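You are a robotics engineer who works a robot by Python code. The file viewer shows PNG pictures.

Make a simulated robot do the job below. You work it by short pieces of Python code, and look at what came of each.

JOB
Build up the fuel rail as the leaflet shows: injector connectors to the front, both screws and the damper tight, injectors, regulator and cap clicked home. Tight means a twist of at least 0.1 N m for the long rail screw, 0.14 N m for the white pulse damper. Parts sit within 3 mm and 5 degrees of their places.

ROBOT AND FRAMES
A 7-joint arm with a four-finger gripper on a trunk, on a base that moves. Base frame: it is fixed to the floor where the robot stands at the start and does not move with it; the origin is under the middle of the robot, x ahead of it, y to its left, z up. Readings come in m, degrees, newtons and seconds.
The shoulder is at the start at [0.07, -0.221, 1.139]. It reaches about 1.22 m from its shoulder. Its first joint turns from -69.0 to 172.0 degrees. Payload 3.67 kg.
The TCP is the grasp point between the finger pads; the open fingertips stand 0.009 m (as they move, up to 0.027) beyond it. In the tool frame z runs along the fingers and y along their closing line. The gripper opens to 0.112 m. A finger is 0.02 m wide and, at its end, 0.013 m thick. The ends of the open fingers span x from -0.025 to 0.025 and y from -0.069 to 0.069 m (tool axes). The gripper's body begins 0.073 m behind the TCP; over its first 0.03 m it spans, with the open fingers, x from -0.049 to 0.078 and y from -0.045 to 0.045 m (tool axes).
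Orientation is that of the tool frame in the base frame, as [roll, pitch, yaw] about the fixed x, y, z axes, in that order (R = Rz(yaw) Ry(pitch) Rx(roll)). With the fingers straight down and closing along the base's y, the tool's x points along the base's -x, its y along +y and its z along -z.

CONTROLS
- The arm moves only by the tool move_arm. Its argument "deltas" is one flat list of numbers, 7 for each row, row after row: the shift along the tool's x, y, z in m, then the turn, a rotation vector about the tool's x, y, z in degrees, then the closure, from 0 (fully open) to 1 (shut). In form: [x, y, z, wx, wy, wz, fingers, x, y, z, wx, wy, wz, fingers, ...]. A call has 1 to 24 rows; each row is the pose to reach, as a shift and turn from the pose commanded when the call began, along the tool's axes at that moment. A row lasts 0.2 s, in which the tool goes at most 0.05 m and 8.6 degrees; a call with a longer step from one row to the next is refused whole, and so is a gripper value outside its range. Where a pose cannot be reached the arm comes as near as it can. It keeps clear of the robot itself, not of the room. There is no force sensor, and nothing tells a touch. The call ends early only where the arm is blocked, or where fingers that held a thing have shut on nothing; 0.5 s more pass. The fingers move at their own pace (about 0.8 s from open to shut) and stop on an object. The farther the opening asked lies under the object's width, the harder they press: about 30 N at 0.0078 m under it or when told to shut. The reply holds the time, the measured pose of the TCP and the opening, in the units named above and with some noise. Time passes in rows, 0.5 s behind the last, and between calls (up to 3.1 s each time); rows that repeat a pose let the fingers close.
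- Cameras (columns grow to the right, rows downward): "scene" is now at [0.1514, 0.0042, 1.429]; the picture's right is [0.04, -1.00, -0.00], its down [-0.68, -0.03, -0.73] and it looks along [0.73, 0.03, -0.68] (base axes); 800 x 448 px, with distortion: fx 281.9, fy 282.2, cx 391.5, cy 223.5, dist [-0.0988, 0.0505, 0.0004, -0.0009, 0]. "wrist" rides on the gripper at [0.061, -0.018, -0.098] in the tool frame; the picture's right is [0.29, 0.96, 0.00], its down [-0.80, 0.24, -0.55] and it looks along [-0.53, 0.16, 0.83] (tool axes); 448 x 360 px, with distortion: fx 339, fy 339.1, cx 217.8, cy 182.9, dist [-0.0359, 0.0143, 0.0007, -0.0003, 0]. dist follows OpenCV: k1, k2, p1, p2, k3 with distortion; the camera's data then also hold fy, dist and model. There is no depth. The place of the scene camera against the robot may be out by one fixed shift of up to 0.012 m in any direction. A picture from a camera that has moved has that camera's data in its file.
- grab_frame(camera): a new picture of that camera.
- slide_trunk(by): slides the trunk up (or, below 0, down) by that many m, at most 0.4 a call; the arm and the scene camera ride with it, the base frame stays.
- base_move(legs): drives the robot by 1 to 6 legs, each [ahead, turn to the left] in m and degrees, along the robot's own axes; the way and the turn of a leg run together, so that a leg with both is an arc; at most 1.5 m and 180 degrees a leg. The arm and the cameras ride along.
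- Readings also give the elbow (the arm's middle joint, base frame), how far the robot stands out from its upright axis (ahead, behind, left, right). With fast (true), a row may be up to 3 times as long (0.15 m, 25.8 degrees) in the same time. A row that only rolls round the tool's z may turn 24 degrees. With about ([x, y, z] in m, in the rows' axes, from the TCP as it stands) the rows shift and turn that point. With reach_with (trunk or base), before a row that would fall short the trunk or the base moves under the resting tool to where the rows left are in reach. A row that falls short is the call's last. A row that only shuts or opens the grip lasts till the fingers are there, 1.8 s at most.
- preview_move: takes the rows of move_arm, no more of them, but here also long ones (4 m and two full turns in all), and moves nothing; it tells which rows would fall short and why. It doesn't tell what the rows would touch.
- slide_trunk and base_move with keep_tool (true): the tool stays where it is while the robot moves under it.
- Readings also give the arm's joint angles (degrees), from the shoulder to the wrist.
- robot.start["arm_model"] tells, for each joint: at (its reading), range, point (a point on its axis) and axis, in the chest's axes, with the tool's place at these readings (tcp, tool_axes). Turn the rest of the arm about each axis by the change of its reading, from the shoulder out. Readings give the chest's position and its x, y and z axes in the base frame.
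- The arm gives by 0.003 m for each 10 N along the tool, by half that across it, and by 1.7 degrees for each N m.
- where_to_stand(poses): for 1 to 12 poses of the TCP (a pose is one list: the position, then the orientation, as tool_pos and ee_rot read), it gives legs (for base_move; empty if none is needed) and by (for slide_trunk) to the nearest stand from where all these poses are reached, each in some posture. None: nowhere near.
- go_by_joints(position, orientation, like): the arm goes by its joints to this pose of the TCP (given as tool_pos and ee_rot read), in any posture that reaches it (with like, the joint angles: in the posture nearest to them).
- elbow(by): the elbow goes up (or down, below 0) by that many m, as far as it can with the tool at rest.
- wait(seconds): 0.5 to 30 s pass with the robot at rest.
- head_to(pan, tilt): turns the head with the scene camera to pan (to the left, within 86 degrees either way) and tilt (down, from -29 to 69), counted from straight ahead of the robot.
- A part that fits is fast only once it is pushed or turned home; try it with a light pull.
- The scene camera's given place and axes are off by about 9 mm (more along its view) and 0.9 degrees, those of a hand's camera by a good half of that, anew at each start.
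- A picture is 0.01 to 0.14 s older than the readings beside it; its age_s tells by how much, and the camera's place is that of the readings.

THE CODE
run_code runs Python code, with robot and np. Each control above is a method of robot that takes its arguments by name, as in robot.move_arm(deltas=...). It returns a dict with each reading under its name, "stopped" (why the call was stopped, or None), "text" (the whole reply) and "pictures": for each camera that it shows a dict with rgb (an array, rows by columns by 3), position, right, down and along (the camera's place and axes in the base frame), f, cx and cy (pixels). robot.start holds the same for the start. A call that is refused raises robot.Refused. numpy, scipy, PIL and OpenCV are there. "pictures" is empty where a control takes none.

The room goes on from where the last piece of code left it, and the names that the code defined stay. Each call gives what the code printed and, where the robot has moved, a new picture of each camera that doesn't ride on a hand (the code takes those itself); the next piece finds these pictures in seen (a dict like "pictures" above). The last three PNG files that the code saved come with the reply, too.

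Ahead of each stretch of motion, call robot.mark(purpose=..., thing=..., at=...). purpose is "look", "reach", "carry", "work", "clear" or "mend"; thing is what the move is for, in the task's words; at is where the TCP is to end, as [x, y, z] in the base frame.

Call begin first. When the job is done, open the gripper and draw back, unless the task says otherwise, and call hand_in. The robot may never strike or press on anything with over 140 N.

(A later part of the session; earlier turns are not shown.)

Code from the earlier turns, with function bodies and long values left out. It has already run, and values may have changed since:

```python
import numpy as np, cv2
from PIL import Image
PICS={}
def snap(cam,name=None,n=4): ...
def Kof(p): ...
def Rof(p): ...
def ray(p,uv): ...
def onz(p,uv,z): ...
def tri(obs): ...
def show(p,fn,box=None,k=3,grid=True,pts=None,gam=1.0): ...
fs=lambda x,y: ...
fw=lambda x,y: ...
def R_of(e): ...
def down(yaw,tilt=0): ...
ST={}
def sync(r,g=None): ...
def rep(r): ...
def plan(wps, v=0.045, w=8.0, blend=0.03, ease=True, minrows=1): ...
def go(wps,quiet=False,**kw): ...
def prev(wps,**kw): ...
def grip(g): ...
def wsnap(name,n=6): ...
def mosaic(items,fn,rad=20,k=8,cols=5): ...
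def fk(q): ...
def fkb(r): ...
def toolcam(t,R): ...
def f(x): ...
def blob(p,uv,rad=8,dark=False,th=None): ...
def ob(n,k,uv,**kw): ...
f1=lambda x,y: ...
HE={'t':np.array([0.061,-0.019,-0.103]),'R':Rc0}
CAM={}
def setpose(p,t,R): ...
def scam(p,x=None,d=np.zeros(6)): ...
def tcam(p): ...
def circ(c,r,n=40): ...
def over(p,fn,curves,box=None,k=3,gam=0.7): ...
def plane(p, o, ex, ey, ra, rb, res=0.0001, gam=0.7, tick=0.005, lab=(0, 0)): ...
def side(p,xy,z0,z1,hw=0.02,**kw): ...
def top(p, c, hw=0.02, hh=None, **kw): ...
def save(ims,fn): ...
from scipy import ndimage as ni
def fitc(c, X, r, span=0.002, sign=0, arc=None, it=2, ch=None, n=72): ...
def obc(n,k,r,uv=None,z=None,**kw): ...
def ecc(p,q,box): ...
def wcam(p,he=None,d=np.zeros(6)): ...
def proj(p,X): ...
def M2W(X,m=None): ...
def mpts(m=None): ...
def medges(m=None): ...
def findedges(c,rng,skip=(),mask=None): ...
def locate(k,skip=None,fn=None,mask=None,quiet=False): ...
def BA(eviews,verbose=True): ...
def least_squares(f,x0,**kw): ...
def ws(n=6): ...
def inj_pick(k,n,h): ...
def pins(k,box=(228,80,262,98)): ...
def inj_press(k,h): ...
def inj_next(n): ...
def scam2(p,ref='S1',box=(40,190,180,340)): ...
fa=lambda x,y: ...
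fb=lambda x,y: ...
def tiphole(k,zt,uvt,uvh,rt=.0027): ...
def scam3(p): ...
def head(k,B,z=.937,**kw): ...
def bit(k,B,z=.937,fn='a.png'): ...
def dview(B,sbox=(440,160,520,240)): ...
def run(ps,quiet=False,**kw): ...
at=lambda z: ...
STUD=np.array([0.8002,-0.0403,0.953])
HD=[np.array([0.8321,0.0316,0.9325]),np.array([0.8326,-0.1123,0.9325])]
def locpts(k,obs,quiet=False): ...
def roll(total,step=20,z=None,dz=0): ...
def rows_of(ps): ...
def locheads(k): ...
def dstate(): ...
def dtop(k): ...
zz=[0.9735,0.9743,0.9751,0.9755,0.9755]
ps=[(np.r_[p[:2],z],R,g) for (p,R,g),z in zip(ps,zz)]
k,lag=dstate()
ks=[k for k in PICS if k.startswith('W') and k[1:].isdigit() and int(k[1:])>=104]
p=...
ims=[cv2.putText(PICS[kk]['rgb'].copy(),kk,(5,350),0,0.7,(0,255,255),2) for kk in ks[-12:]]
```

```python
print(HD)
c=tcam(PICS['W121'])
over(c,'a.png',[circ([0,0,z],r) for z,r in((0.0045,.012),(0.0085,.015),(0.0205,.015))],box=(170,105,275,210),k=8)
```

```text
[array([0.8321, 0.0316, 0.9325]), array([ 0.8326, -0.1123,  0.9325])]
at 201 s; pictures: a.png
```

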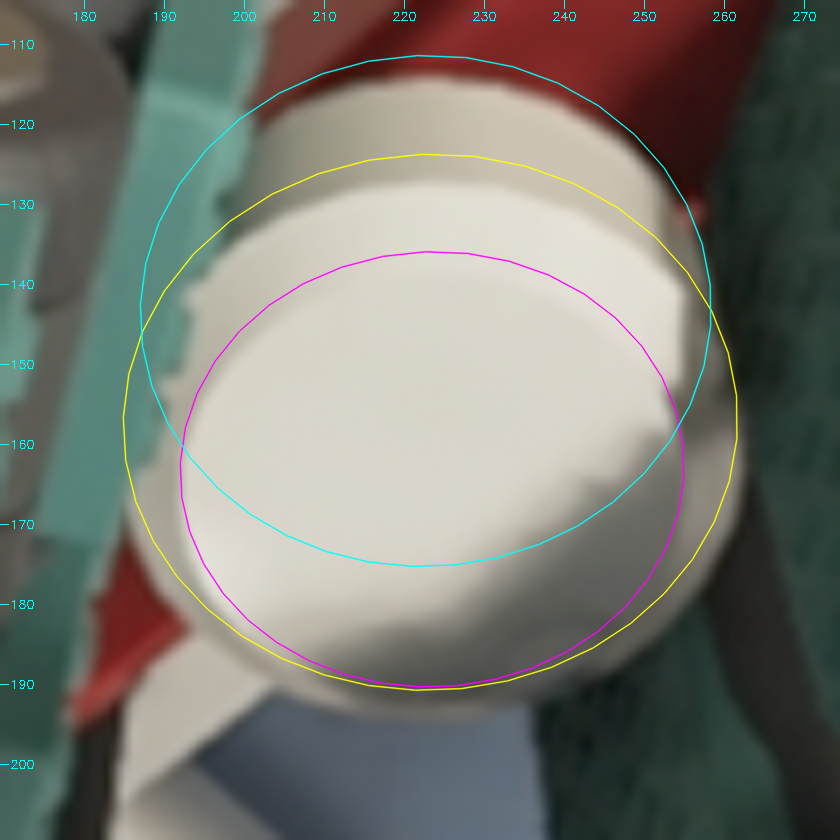

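```python
def dbot(k):
    # pixel of the nearest point of the lower edge of the damper's drum
    c=tcam(PICS[k]);im=c['rgb'].astype(float);g=ni.spline_filter(im[...,1]);zs=np.linspace(0.011,0.024,131);out=[]
    for a in np.radians(np.linspace(-35,5,15)):
        X=np.c_[0*zs+.015*np.cos(a),0*zs+.015*np.sin(a)+.0002,zs];uv=proj(c,X)
        v=-np.gradient(ni.map_coordinates(g,[uv[:,1],uv[:,0]],prefilter=False));out.append(zs[v.argmax()])
    return np.median(out),np.std(out)
for kk in ks:
    zb,sd=dbot(kk);uv=proj(tcam(PICS[kk]),[0,.0002,zb])
    c=locate(kk,quiet=True);res=[]
    o,d=ray(c,uv);h=d[:2]/np.linalg.norm(d[:2]);t=((STUD[:2]-o[:2])@h)/np.linalg.norm(d[:2]);z=o[2]+t*d[2]
    for H in HD:
        u=proj(c,H)
        if not(12<u[0]<436 and 12<u[1]<250): continue
        try: X,rr,q=fitc(c,H,.0048,sign=-1,span=.002,it=4,ch=[-.5,0,1])
        except: continue
        if q>.4:
            t=((STUD[:2]+(X-H)[:2]-o[:2])@h)/np.linalg.norm(d[:2]);res.append((round((o[2]+t*d[2])*1000,1),((X-H)[:2]*1000).round(1)))
    print(kk,'yaw %.0f'%PICS[kk]['tR'].as_euler('xyz',degrees=True)[2],'in hand %.1f sd %.1f'%(zb*1e3,sd*1e3),'by reading %.1f'%((PICS[kk]['tp'][2]-zb)*1e3),'by est %.1f'%((c['ep'][2]-zb)*1e3),'by axis %.1f'%(z*1e3),res)
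```

```text
W104 yaw 20 in hand 19.8 sd 0.2 by reading 958.4 by est 958.2 by axis 957.3 [(np.float64(958.8), array([0.2, 0.9]))]
W105 yaw 20 in hand 23.1 sd 0.2 by reading 957.3 by est 956.8 by axis 957.3 [(np.float64(958.5), array([0.2, 0.8]))]
W106 yaw -10 in hand 18.4 sd 0.7 by reading 960.9 by est 961.0 by axis 959.5 [(np.float64(959.5), array([-0.2,  1.6])), (np.float64(960.4), array([0.3, 1.3]))]
W107 yaw -10 in hand 19.5 sd 0.2 by reading 959.0 by est 959.1 by axis 958.4 [(np.float64(958.5), array([-0.3,  1.8])), (np.float64(959.5), array([0.3, 2.1]))]
W108 yaw -120 in hand 19.5 sd 0.2 by reading 957.2 by est 957.1 by axis 957.7 [(np.float64(959.3), array([-0.1, -0.8]))]
W109 yaw 130 in hand 19.0 sd 0.2 by reading 958.5 by est 957.8 by axis 956.7 [(np.float64(957.4), array([-0.2,  0.3])), (np.float64(956.4), array([ 0.1, -0.1]))]
W110 yaw 20 in hand 18.4 sd 0.2 by reading 957.7 by est 957.4 by axis 953.0 [(np.float64(953.9), array([-0.2,  0.9]))]
W111 yaw -10 in hand 17.3 sd 1.4 by reading 958.4 by est 958.2 by axis 957.0 [(np.float64(957.5), array([0.2, 0.2])), (np.float64(957.7), array([0.3, 0.4]))]
W112 yaw -120 in hand 16.7 sd 0.2 by reading 956.4 by est 957.8 by axis 959.3 [(np.float64(958.9), array([ 1.9, -0.1]))]
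W113 yaw -175 in hand 16.4 sd 0.2 by reading 956.4 by est 957.8 by axis 956.9 [(np.float64(953.3), array([1.5, 1.5])), (np.float64(957.5), array([-0.3, -0.1]))]
W114 yaw 130 in hand 16.2 sd 0.2 by reading 958.1 by est 957.3 by axis 956.1 [(np.float64(956.5), array([-0.1,  0.2]))]
W115 yaw 75 in hand 16.3 sd 0.1 by reading 957.8 by est 955.8 by axis 953.9 []
W116 yaw 20 in hand 16.7 sd 0.2 by reading 957.3 by est 957.0 by axis 954.8 [(np.float64(956.1), array([0.2, 0.9]))]
W117 yaw 20 in hand 16.7 sd 0.2 by reading 957.3 by est 957.0 by axis 954.8 [(np.float64(956.2), array([0.3, 0.9]))]
W118 yaw -79 in hand 12.9 sd 1.3 by reading 961.2 by est 961.2 by axis 960.9 [(np.float64(964.4), array([-0.2, -2.3]))]
W119 yaw -80 in hand 15.2 sd 0.5 by reading 958.8 by est 959.0 by axis 958.5 [(np.float64(958.0), array([0.8, 0.8]))]
W120 yaw -160 in hand 15.5 sd 0.2 by reading 958.4 by est 957.8 by axis 955.8 [(np.float64(953.8), array([ 1.7, -0.4])), (np.float64(956.8), array([-0.2, -0.6]))]
W121 yaw 121 in hand 17.5 sd 0.2 by reading 956.4 by est 956.6 by axis 954.0 [(np.float64(955.2), array([-0.2,  0.8])), (np.float64(957.0), array([-0.9,  1.5]))]
at 201 s; pictures: none, as the robot has not moved
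```

```python
ks2=['W%d'%i for i in range(92,104)]
for kk in ks2:
    p=PICS[kk]
    try: zb,sd=dbot(kk)
    except: zb,sd=0,0
    print(kk,(p['tp']*1000).round(1),p['tR'].as_euler('xyz',degrees=True).round(1),(p['cp']*1000).round(1),p['w'],'in hand %.1f sd %.1f'%(zb*1e3,sd*1e3),'by reading %.1f'%((PICS[kk]['tp'][2]-zb)*1e3))
ims=[cv2.putText(PICS[kk]['rgb'].copy(),kk,(5,350),0,0.7,(0,255,255),2) for kk in ks2]
Image.fromarray(np.vstack([np.hstack(ims[i:i+4]) for i in (0,4,8)])).save('a.png')
```

```text
W92 [ 826.9   33.9 1095. ] [-179.5   -0.2 -179.4] [ 828.3   33.8 1088. ] 0.0421 in hand 15.3 sd 4.3 by reading 1079.7
W93 [ 790.3 -485.1 1069.9] [ 179.9   -0.1 -180. ] [ 790.2 -486.7 1072. ] 0.0421 in hand 14.8 sd 3.9 by reading 1055.1
W94 [ 791.3 -487.5 1039.8] [ 179.8   -0.2 -180. ] [ 790.3 -486.5 1040. ] 0.0421 in hand 16.4 sd 4.8 by reading 1023.4
W95 [ 790.9 -487.9  989.3] [ 179.8   -0.1 -179.9] [ 790.3 -486.8  988.5] 0.0421 in hand 13.6 sd 3.8 by reading 975.7
W96 [ 790.9 -488.   989.3] [ 179.8   -0.1 -179.9] [ 790.3 -486.8  988.5] 0.0649 in hand 19.5 sd 4.4 by reading 969.8
W97 [1060.5 -254.3  896.4] [-179.9   -0.1  -89.8] [1059.5 -253.6  895. ] 0.0547 in hand 16.5 sd 4.6 by reading 879.9
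W98 [1058.  -252.3  849.5] [179.9   0.2 -89.9] [1057.9 -252.8  849.5] 0.0435 in hand 21.6 sd 0.2 by reading 827.9
W99 [1058.4 -252.8  849.9] [179.9   0.2 -89.9] [1057.9 -252.8  849.5] 0.0282 in hand 21.2 sd 0.1 by reading 828.7
W100 [800.1 -41.2 991.6] [-180.     0.1  -20.1] [800.6 -40.5 992. ] 0.0282 in hand 21.4 sd 0.1 by reading 970.2
W101 [798.1 -39.8 979.6] [179.9   0.1 -20.1] [800.2 -40.3 977. ] 0.0282 in hand 21.5 sd 0.2 by reading 958.1
W102 [799.7 -41.4 979.7] [ 180.     0.2 -179.7] [800.2 -40.3 976. ] 0.0275 in hand 19.9 sd 0.2 by reading 959.8
W103 [799.3 -39.8 978.2] [179.9  -0.2  20.3] [800.2 -40.3 975. ] 0.0275 in hand 19.7 sd 0.2 by reading 958.5
at 201 s; pictures: a.png
```

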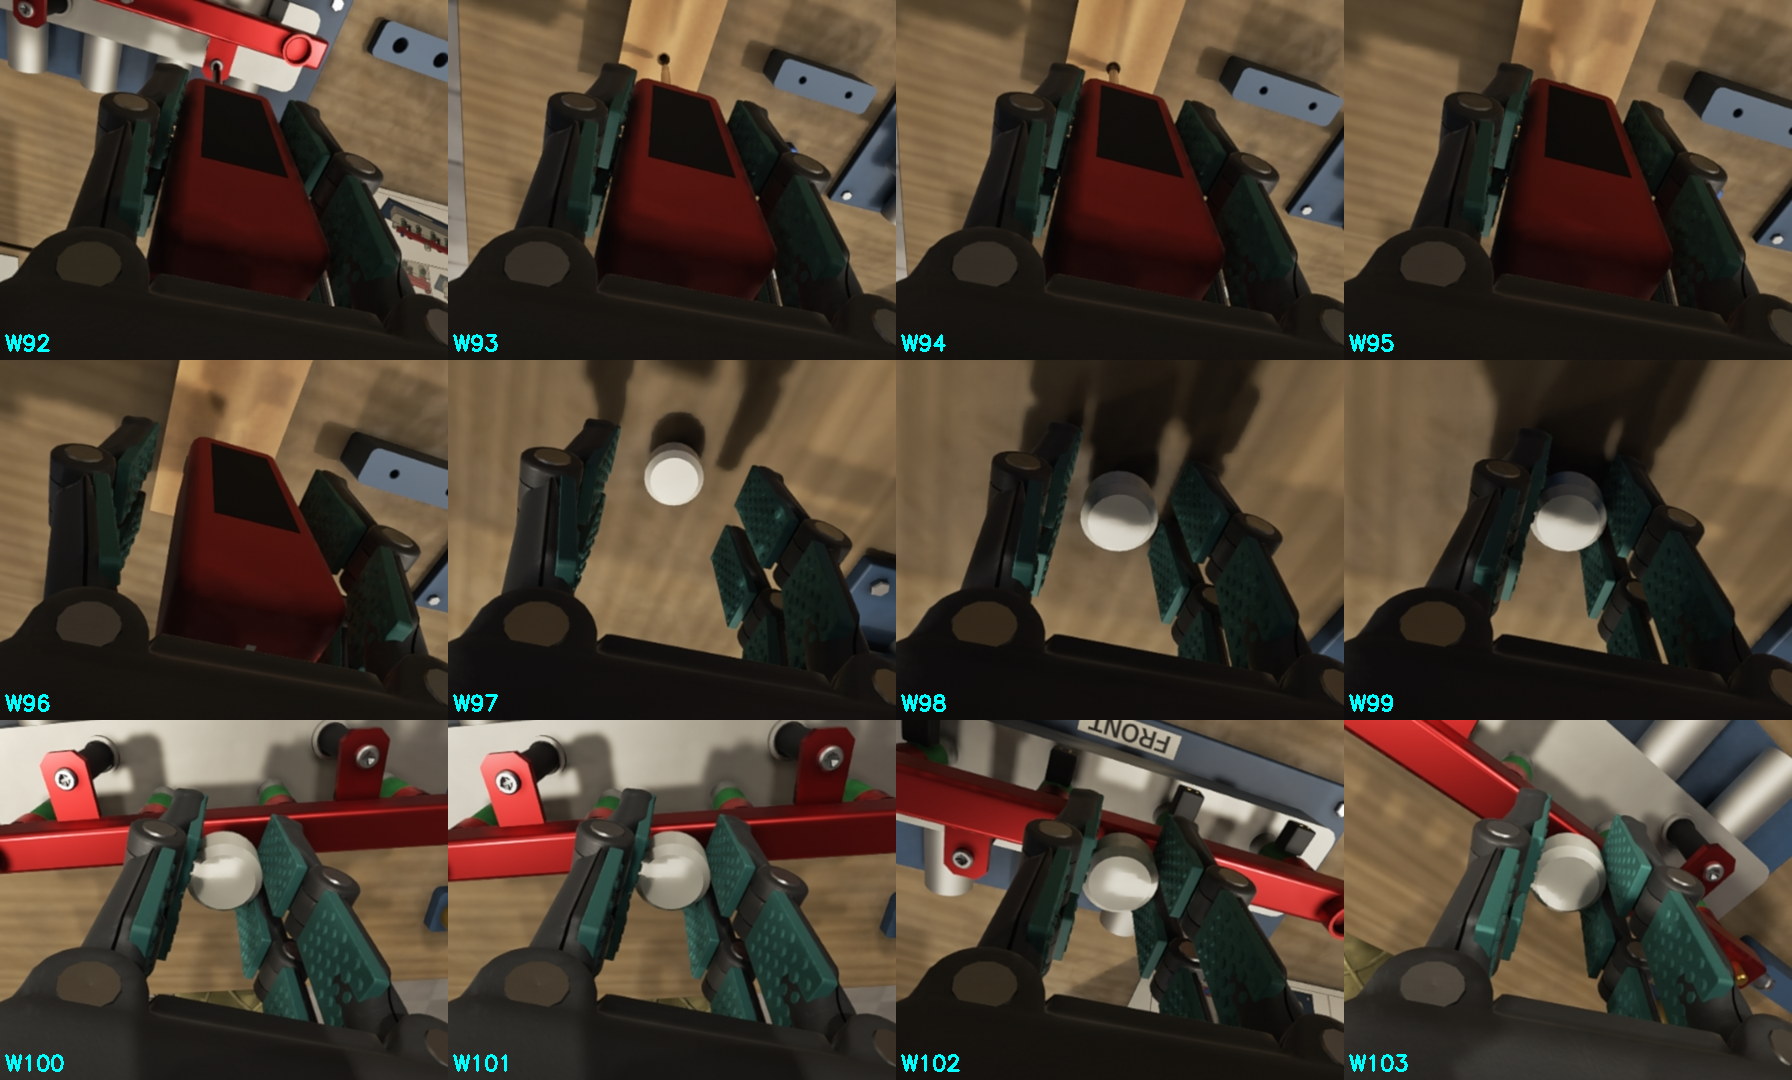

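```python
cand=[]
for kk,c in CAM.items():
    if not(kk[0]=='W' and kk[1:].isdigit() and 58<=int(kk[1:])<=92): continue
    u=proj(c,STUD);d=STUD-c['position']
    if 10<u[0]<438 and 10<u[1]<290: cand.append(kk);print(kk,u.round(),round(np.linalg.norm(d),3),'elev',round(np.degrees(np.arcsin(-d[2]/np.linalg.norm(d)))))
ims=[cv2.putText(side(CAM[kk],STUD[:2],0.925,0.97,hw=0.018),kk,(100,440),0,0.7,(0,255,255),2) for kk in cand]
save(ims[:5],'a.png')
if len(ims)>5: save(ims[5:10],'b.png')
if len(ims)>10: save(ims[10:15],'c.png')
```

```text
W71 [379.  50.] 0.202 elev 63
W72 [394.  52.] 0.195 elev 61
W73 [389.  54.] 0.193 elev 62
W74 [402.  62.] 0.183 elev 60
W81 [316.  48.] 0.297 elev 70
W82 [324.  54.] 0.276 elev 69
W83 [324.  57.] 0.271 elev 69
W84 [326.  59.] 0.268 elev 69
W85 [326.  59.] 0.267 elev 69
W86 [326.  60.] 0.266 elev 69
W87 [327.  60.] 0.266 elev 69
W88 [227.  23.] 0.284 elev 82
at 201 s; pictures: a.png, b.png, c.png
```

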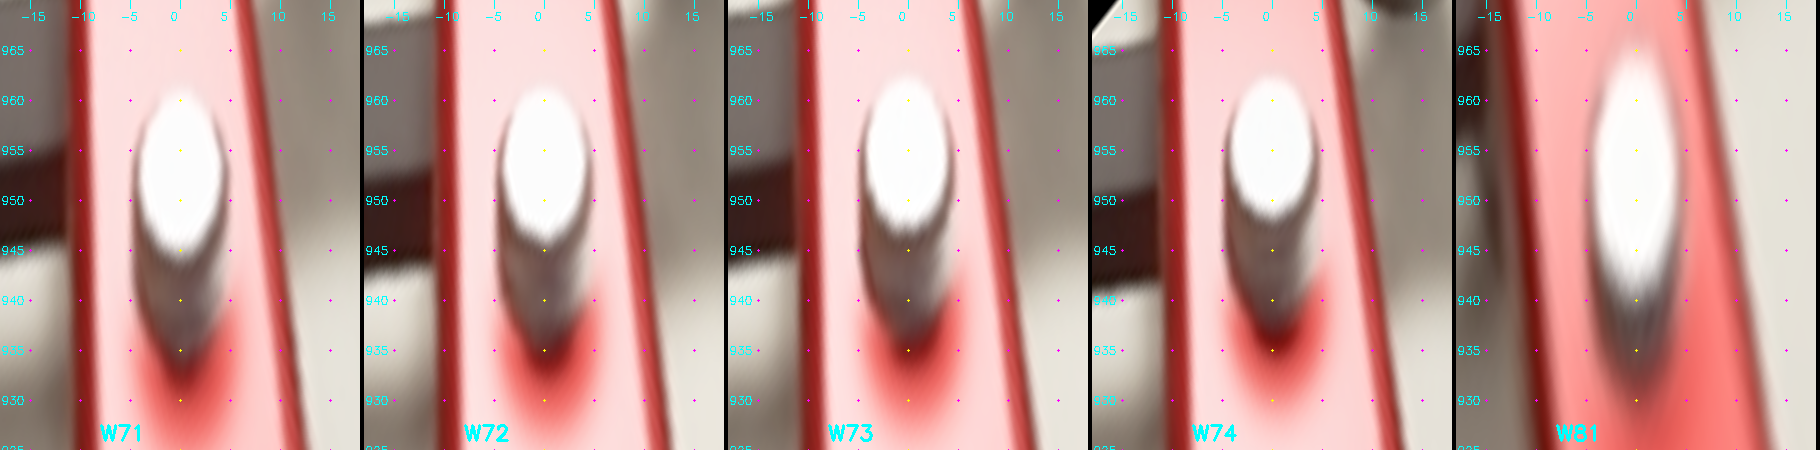

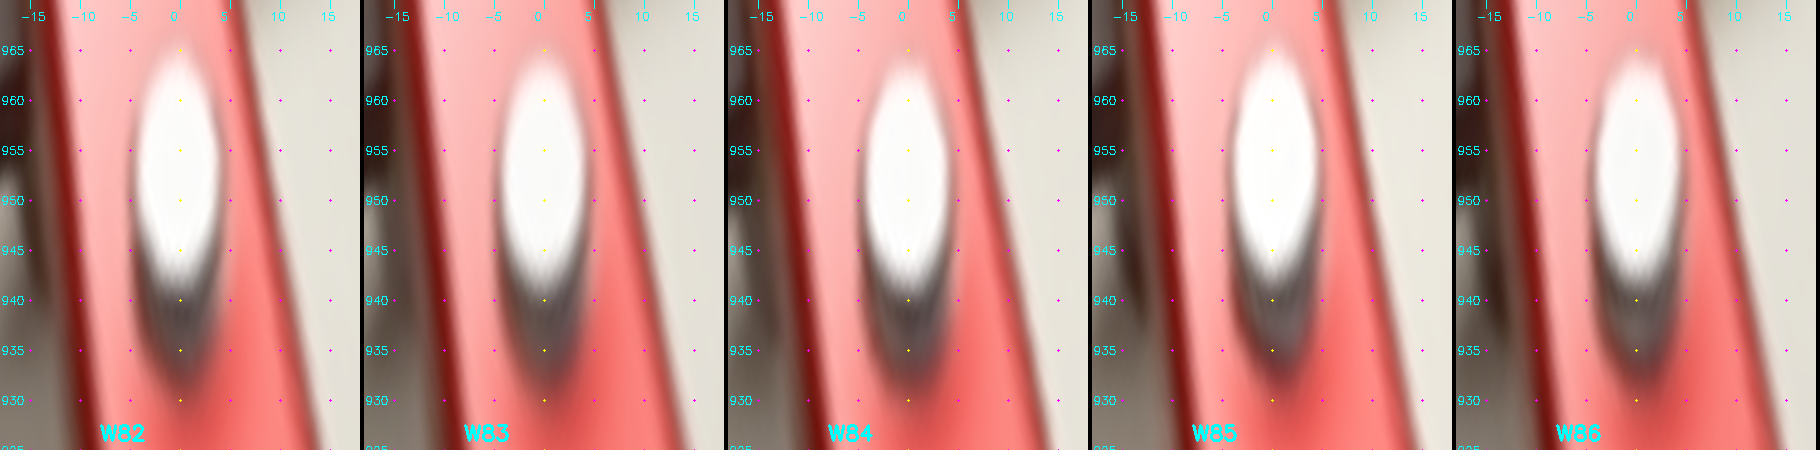

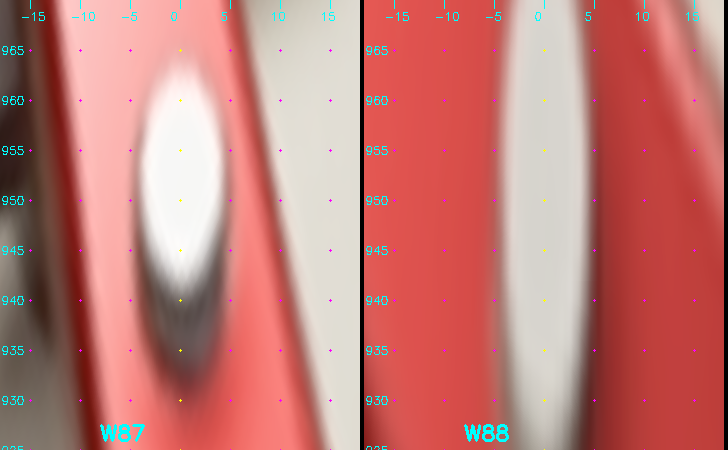

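```python
robot.mark(purpose='clear',thing='white pulse damper',at=[0.8002,-0.0403,0.9755])
grip(0.62)
k=ws();locate(k)
def relrot(k1,k2,z=0.8694):
    # turn of the hand between two pictures, from background features
    a=cv2.cvtColor(PICS[k1]['rgb'],cv2.COLOR_RGB2GRAY);b=cv2.cvtColor(PICS[k2]['rgb'],cv2.COLOR_RGB2GRAY)
    m=np.full(a.shape,255,np.uint8);cv2.fillPoly(m,[np.array([(0,235),(45,215),(90,85),(150,52),(215,55),(320,85),(400,160),(448,300),(448,360),(0,360)],np.int32)],0)
    p0=cv2.goodFeaturesToTrack(a,80,0.02,6,mask=m);p1,st,er=cv2.calcOpticalFlowPyrLK(a,b,p0,None,winSize=(15,15),maxLevel=2)
    ok=(st.ravel()==1)&(er.ravel()<np.percentile(er,80));return p0[ok,0],p1[ok,0]
p0,p1=relrot('W121',k)
im=cv2.resize(PICS[k]['rgb'],None,fx=2,fy=2)
for a,b in zip(p0,p1): cv2.arrowedLine(im,tuple((a*2).astype(int).tolist()),tuple((a*2+(b-a)*15).astype(int).tolist()),(255,0,255),1)
Image.fromarray(im).save('w.png')
print(dbot(k))
for a,b in sorted(zip(p0.tolist(),(p1-p0).round(2).tolist())): print(a,np.round(b,2))
```

```text
t 202.2 pos [ 0.7991 -0.0407  0.9738] rot [179.9, 0.2, 119.9] w 0.0428 stop None q [162.0, 6.0, -11.2, 136.9, -5.9, -24.3, 77.2]
   meas-cmd mm [-1.1 -0.4 -1.7] deg [-0.1 -0.2  0.1]
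W122 n 55 / 56 {'b': 20, 'f': 13, 'l': 22} rms 0.21 TCP [ 0.7989 -0.0404  0.9748] rot [179.76   0.21 119.91] est-read [-0.2  0.3  1. ] est-cmd [-1.3 -0.1 -0.7]
(np.float64(0.0196), np.float64(0.0007496369491664319))
[37.0, 174.0] [6.73 2.57]
[43.0, 173.0] [6.58 2.57]
[49.0, 176.0] [6.57 2.51]
[49.0, 182.0] [6.53 2.46]
[140.0, 54.0] [2.57 0.96]
[154.0, 46.0] [2.43 0.76]
[161.0, 39.0] [2.22 0.59]
[168.0, 31.0] [1.95 0.46]
[171.0, 50.0] [2.23 0.38]
[178.0, 42.0] [2.   0.24]
[179.0, 22.0] [1.75 0.17]
[179.0, 31.0] [1.75 0.1 ]
[185.0, 13.0] [1.51 0.05]
[186.0, 20.0] [1.68 0.11]
[186.0, 32.0] [1.73 0.07]
[186.0, 38.0] [1.84 0.09]
[192.0, 32.0] [1.72 0.01]
[194.0, 4.0] [ 1.21 -0.15]
[208.0, 12.0] [ 1.24 -0.53]
[211.0, 40.0] [ 2.14 -1.16]
[228.0, 22.0] [ 1.38 -1.12]
[253.0, 58.0] [ 2.06 -2.14]
[261.0, 16.0] [ 1.08 -2.  ]
[281.0, 36.0] [ 0.8  -2.62]
[308.0, 12.0] [ 1.32 -4.38]
[337.0, 91.0] [ 3.59 -4.48]
[346.0, 63.0] [ 2.2 -5.1]
[355.0, 73.0] [ 3.   -4.56]
[379.0, 81.0] [ 2.85 -5.78]
[380.0, 75.0] [ 2.77 -5.97]
[389.0, 70.0] [ 2.81 -6.16]
[395.0, 63.0] [ 2.82 -6.19]
[395.0, 69.0] [ 2.89 -6.18]
[396.0, 26.0] [ 1.62 -6.81]
[402.0, 37.0] [ 2.31 -6.07]
[403.0, 90.0] [ 3.86 -6.45]
[418.0, 127.0] [ 5.35 -6.01]
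[421.0, 134.0] [ 5.28 -5.87]
[432.0, 126.0] [ 5.62 -6.35]
[446.0, 139.0] [  0.04 -12.39]
at 202 s; pictures: scene, w.png
```

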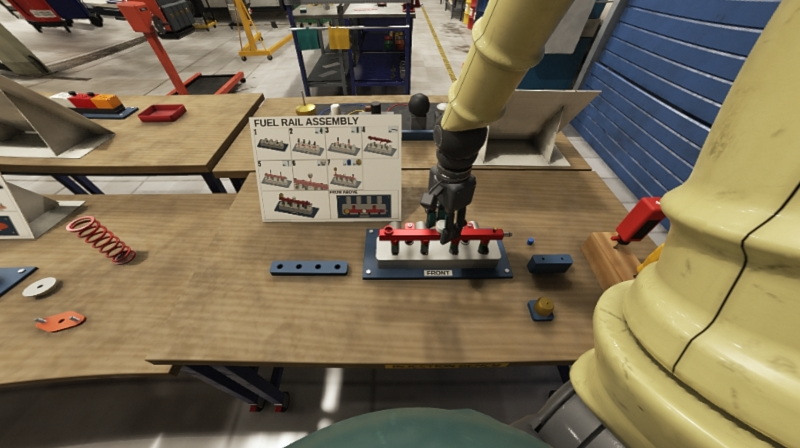

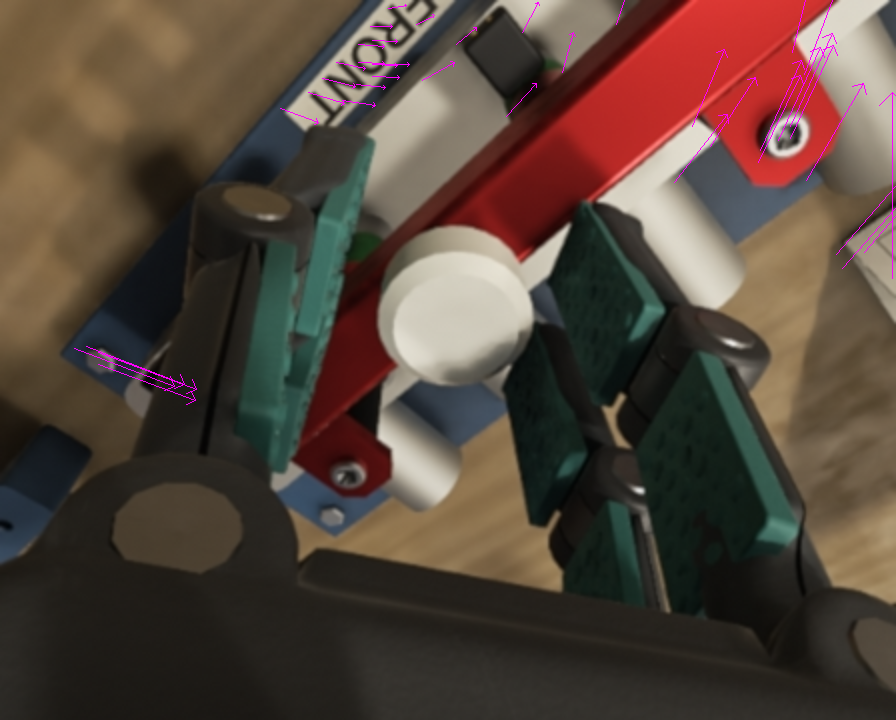

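```python
def camat(p,R): return setpose(PICS[k],np.array(p)+R.apply(HE['t']),R*HE['R'])
PORT=M2W([0,-0.1215,0.0855]);print(PORT)
for pos in ([0.82,-0.17,1.0],[0.83,-0.22,0.99],[0.85,-0.26,0.96]):
  for yaw in (200,215,230):
    for tilt in (0,12):
        c=camat(pos,down(yaw,tilt));X=np.r_[STUD[:2],0.947];d=X-c['position']
        print(pos,yaw,tilt,proj(c,X).round(),'d %.3f'%np.linalg.norm(d),'elev %.0f'%np.degrees(np.arcsin(-d[2]/np.linalg.norm(d))),'port',proj(c,PORT).round(),down(yaw,tilt).apply([0,0,1]).round(2))
```

```text
[ 0.801  -0.162   0.9549]
[0.82, -0.17, 1.0] 200 0 [412. 210.] d 0.236 elev 43 port [260. 101.] [-0.  0. -1.]
[0.82, -0.17, 1.0] 200 12 [420. 191.] d 0.235 elev 38 port [268.  85.] [ 0.2   0.07 -0.98]
[0.82, -0.17, 1.0] 215 0 [368. 244.] d 0.244 elev 41 port [264. 111.] [-0.  0. -1.]
[0.82, -0.17, 1.0] 215 12 [372. 219.] d 0.245 elev 36 port [272.  95.] [ 0.17  0.12 -0.98]
[0.82, -0.17, 1.0] 230 0 [323. 268.] d 0.249 elev 40 port [265. 121.] [-0.  0. -1.]
[0.82, -0.17, 1.0] 230 12 [325. 237.] d 0.253 elev 35 port [272. 105.] [ 0.13  0.16 -0.98]
[0.83, -0.22, 0.99] 200 0 [481. 247.] d 0.268 elev 34 port [355. 152.] [-0.  0. -1.]
[0.83, -0.22, 0.99] 200 12 [485. 229.] d 0.268 elev 30 port [365. 141.] [ 0.2   0.07 -0.98]
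[0.83, -0.22, 0.99] 215 0 [418. 289.] d 0.277 elev 33 port [338. 180.] [-0.  0. -1.]
[0.83, -0.22, 0.99] 215 12 [416. 262.] d 0.281 elev 29 port [345. 166.] [ 0.17  0.12 -0.98]
[0.83, -0.22, 0.99] 230 0 [356. 317.] d 0.284 elev 32 port [316. 203.] [-0.  0. -1.]
[0.83, -0.22, 0.99] 230 12 [353. 281.] d 0.290 elev 28 port [320. 186.] [ 0.13  0.16 -0.98]
[0.85, -0.26, 0.96] 200 0 [586. 294.] d 0.287 elev 25 port [479. 202.] [-0.  0. -1.]
[0.85, -0.26, 0.96] 200 12 [582. 282.] d 0.289 elev 21 port [484. 204.] [ 0.2   0.07 -0.98]
[0.85, -0.26, 0.96] 215 0 [493. 345.] d 0.298 elev 24 port [436. 249.] [-0.  0. -1.]
[0.85, -0.26, 0.96] 215 12 [480. 317.] d 0.304 elev 20 port [434. 242.] [ 0.17  0.12 -0.98]
[0.85, -0.26, 0.96] 230 0 [408. 378.] d 0.307 elev 23 port [389. 284.] [-0.  0. -1.]
[0.85, -0.26, 0.96] 230 12 [396. 337.] d 0.315 elev 19 port [384. 268.] [ 0.13  0.16 -0.98]
at 202 s; pictures: none, as the robot has not moved
```

```python
wps=[([0.8002,-0.0403,1.025],down(135,0),0.62,0.025),([0.822,-0.205,1.005],down(212,13),0.68)]
prev(wps,blend=0.012)
robot.mark(purpose='reach',thing='blue cap',at=[0.8673,-0.3126,0.85])
go(wps,blend=0.012)
k=ws(10);c=locate(k);show(PICS[k],'w.png',k=3)
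save([side(c,STUD[:2],0.925,0.985,hw=0.025),side(c,PORT[:2],0.925,0.985,hw=0.025)],'a.png')
```

```text
13 every row is in reach
t 205.2 pos [ 0.8212 -0.207   1.0026] rot [179.7, 12.9, -148.3] w 0.0367 stop None q [169.6, 11.3, -37.2, 138.1, 21.8, -19.2, -66.5]
   meas-cmd mm [-0.8 -2.  -2.4] deg [-0.23  0.1   0.29]
W123 n 103 / 109 {'b': 13, 'e': 16, 'f': 44, 'l': 30} rms 0.21 TCP [ 0.8206 -0.206   1.0019] rot [-179.94   12.95 -148.13] est-read [-0.6  1.  -0.7] est-cmd [-1.4 -1.  -3.1]
at 205 s; pictures: scene, w.png, a.png
```

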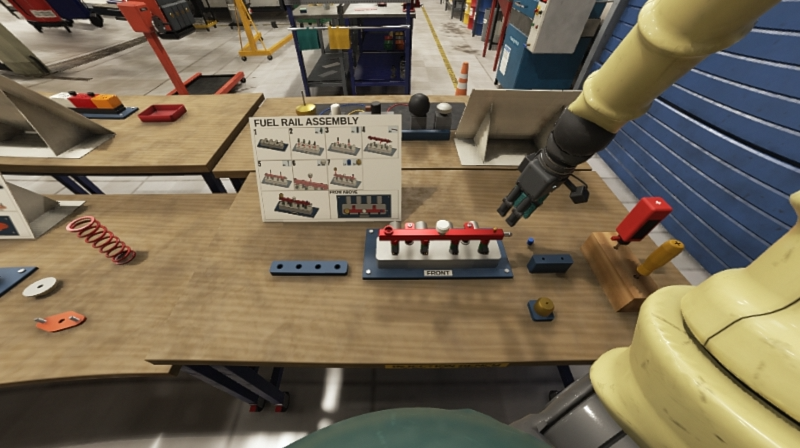

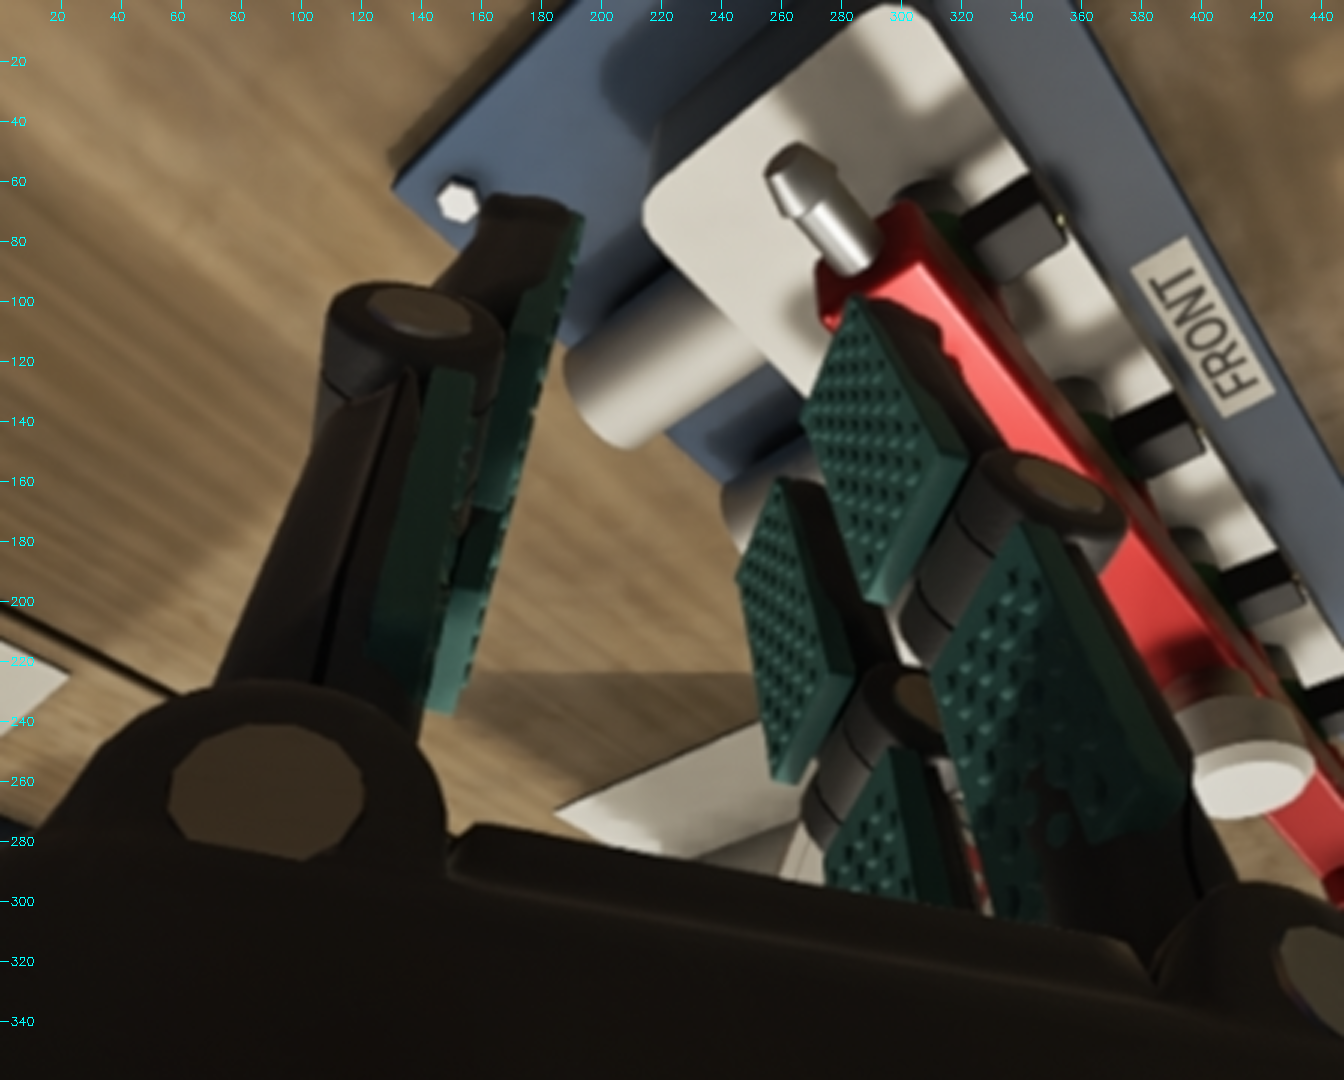

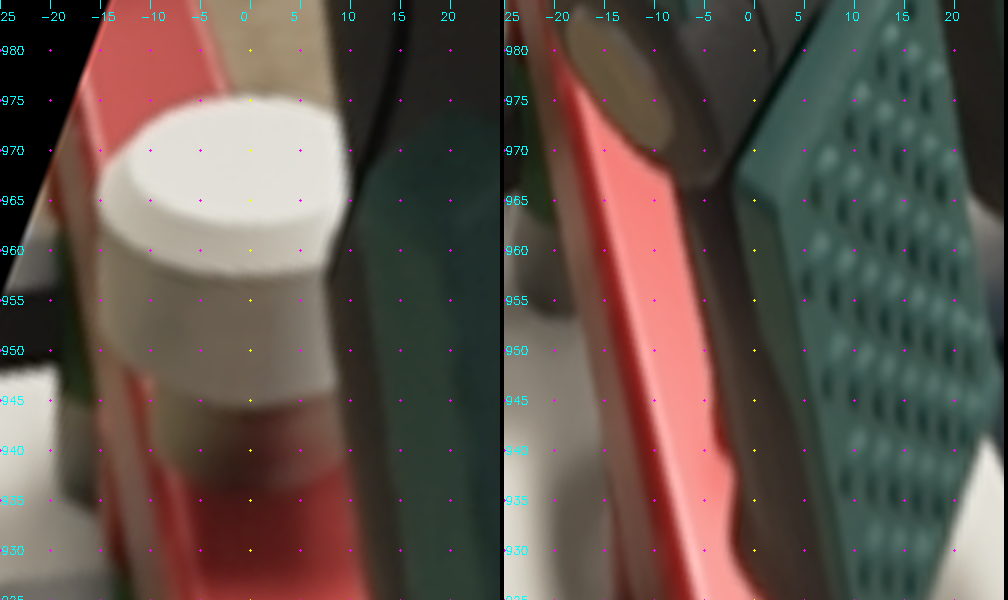

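```python
CAP=np.array([0.8673,-0.3126,0.834])
wps=[([0.872,-0.300,0.975],down(190,3),0.68),([0.8833,-0.3126,0.878],down(180),0.68,0.035)]
prev(wps)
robot.mark(purpose='reach',thing='blue cap',at=[0.8833,-0.3126,0.848])
go(wps)
k=ws(8);c=wcam(PICS[k]);over(c,'w.png',[circ(CAP,.007),circ(CAP-[0,0,.0165],.007)],k=3)
save([top(c,CAP),side(c,CAP[:2],0.79,0.86)],'a.png')
```

```text
7 every row is in reach
t 207.1 pos [ 0.883  -0.3132  0.876 ] rot [-179.9, 0.0, -179.8] w 0.0367 stop None q [145.2, 16.8, -42.1, 123.0, 31.0, -23.6, -48.2]
   meas-cmd mm [-0.3 -0.6 -2. ] deg [ 0.1 -0.  -0.2]
at 207 s; pictures: scene, w.png, a.png
```

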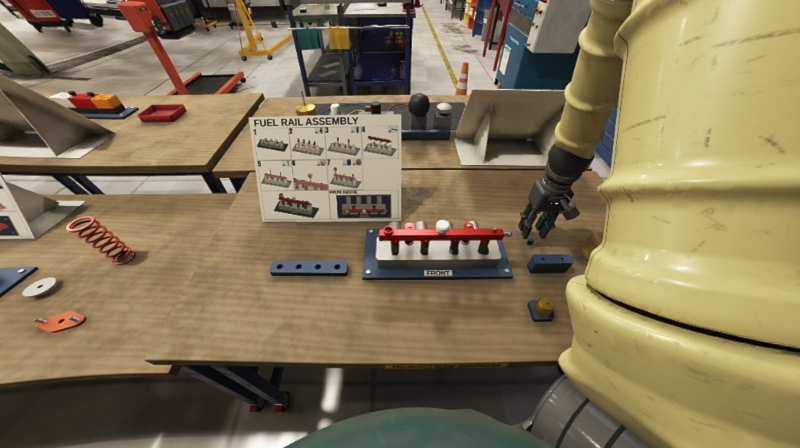

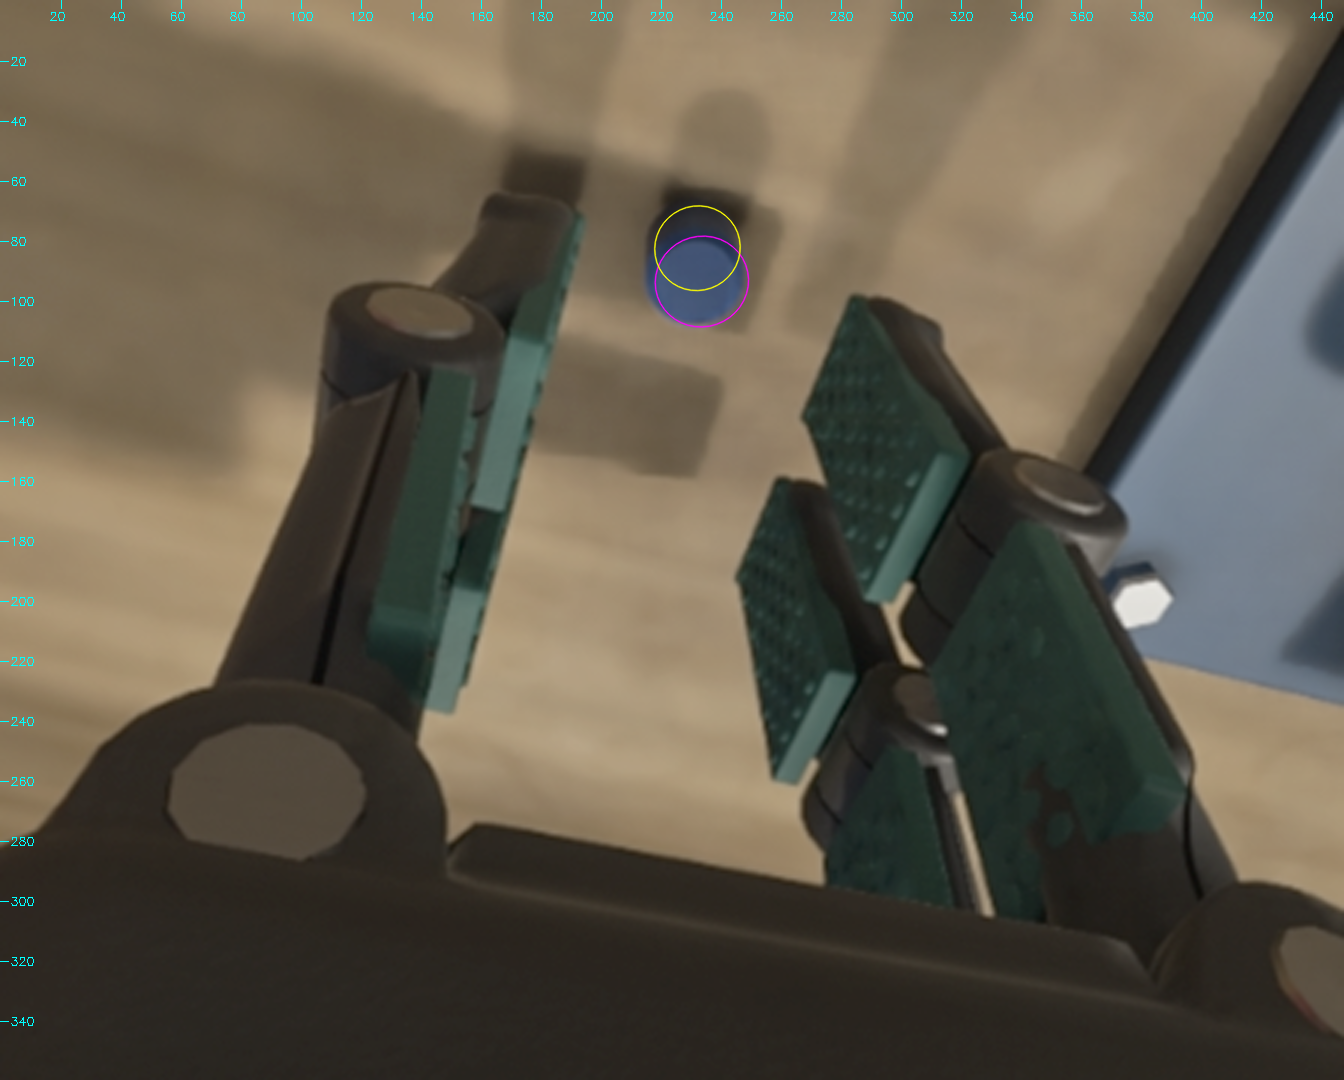

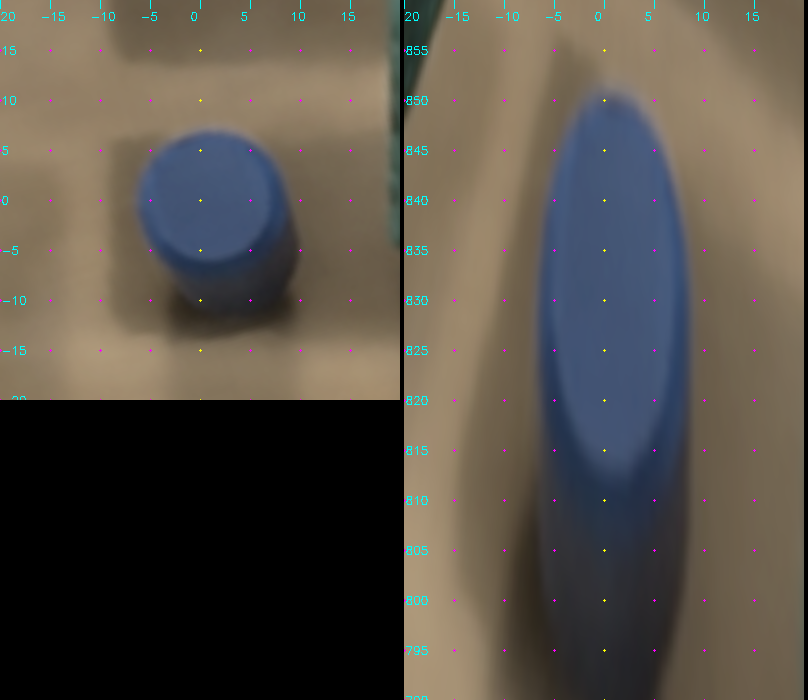

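```python
X,rr,q=fitc(c,CAP+[0.0003,-0.001,0],.006,span=.0007,it=3);print(X,rr,q);kA=k
CAP=X.copy()
ST['p']=c['ep'].copy()
go([([CAP[0]+0.0155,CAP[1],0.848],down(180),0.74,0.015)])
k=ws(8);c=wcam(PICS[k]);X2,rr2,q=fitc(c,CAP,.006,span=.001,it=3);print(X2,rr2,q)
over(c,'w.png',[circ(X2,rr2),circ(X2-[0,0,.0155],.0075)],k=3)
print('in tool',c['eR'].inv().apply(X2-c['ep']))
```

```text
[ 0.8673 -0.3135  0.834 ] 0.006031873840330747 0.7083333333333334
t 208.2 pos [ 0.8811 -0.3115  0.8502] rot [-179.9, -0.1, -179.8] w 0.028 stop None q [143.5, 19.4, -40.4, 122.7, 31.2, -20.6, -48.6]
   meas-cmd mm [-1.7475  2.0488  2.2   ] deg [ 0.1  0.1 -0.2]
[ 0.867  -0.3127  0.834 ] 0.005986674013154983 0.4861111111111111
in tool [ 0.0141 -0.0011  0.0162]
at 208 s; pictures: scene, w.png
```

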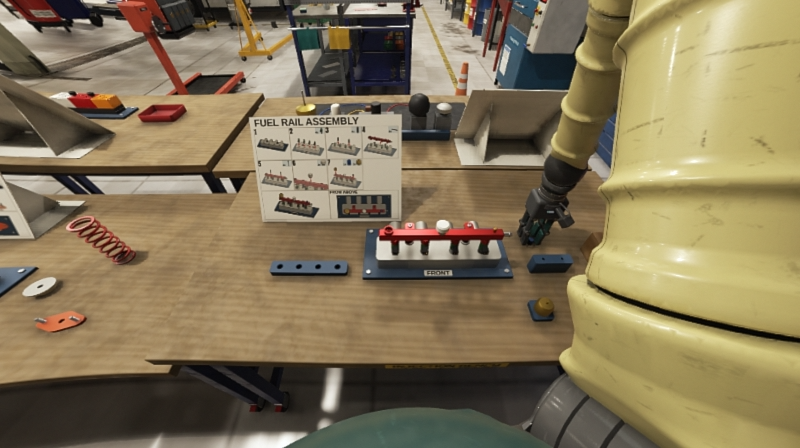

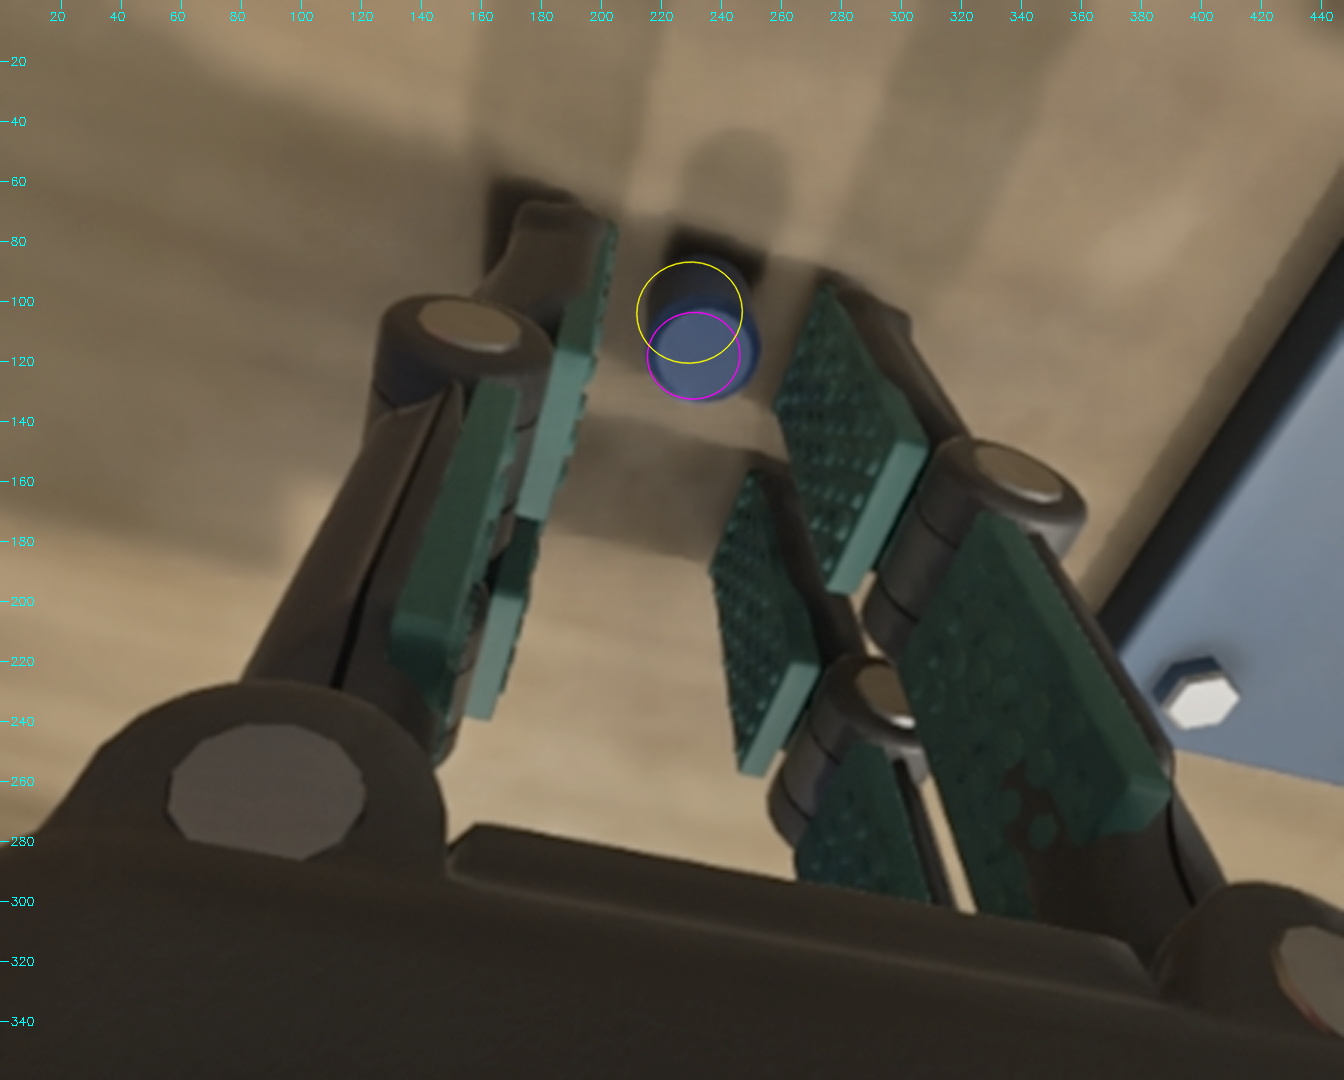

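```python
ct=tcam(PICS[k]);X2,rr2,q=fitc(ct,onz(ct,(234.5,117.3),0.016),.006,span=.0005,it=3,sign=-1,ch=[0,0.5,0.5]);print(X2,rr2,q)
go([(ST['p']+[0,0,-0.0015],None,0.80)],quiet=True) if False else None
run([(ST['p']+[0,0,-0.0015],ST['R'],0.80),(ST['p']+[0,0,-0.0015],ST['R'],1.0)])
k=ws(8);ct=tcam(PICS[k]);X3,rr3,q=fitc(ct,X2*[1,0,1]-[0,0,.0015],.006,span=.0008,it=3,sign=-1,ch=[0,0,1]);print(X3,rr3,q)
over(ct,'w.png',[circ(X3,rr3),circ(X3+[0,0,.0155],.0075)],box=(170,50,300,180),k=7)
# the port in stored pictures
ims=[]
for kk,cc in CAM.items():
    if not(kk[0]=='W' and kk[1:].isdigit() and 58<=int(kk[1:])): continue
    u=proj(cc,PORT);d=PORT-cc['position']
    if 10<u[0]<438 and 10<u[1]<280: ims.append(cv2.putText(top(cc,PORT,hw=0.012),kk,(100,230),0,0.7,(0,255,255),2))
while len(ims)%7: ims.append(ims[0]*0)
Image.fromarray(np.vstack([np.hstack(ims[i:i+7]) for i in range(0,len(ims),7)])).save('a.png')
```

```text
[0.0148 0.0001 0.016 ] 0.006069928173356855 0.9861111111111112
t 208.9 pos [ 0.8823 -0.3128  0.8489] rot [179.8, -0.2, -179.8] w 0.0149 stop None q [143.3, 19.5, -40.4, 122.4, 31.1, -20.8, -48.5]
   meas-cmd mm [-0.5475  0.7488  2.4   ] deg [-0.2  0.2 -0.2]
[0.0151 0.0003 0.0145] 0.006059049795040166 0.9583333333333334
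at 209 s; pictures: scene, w.png, a.png
```

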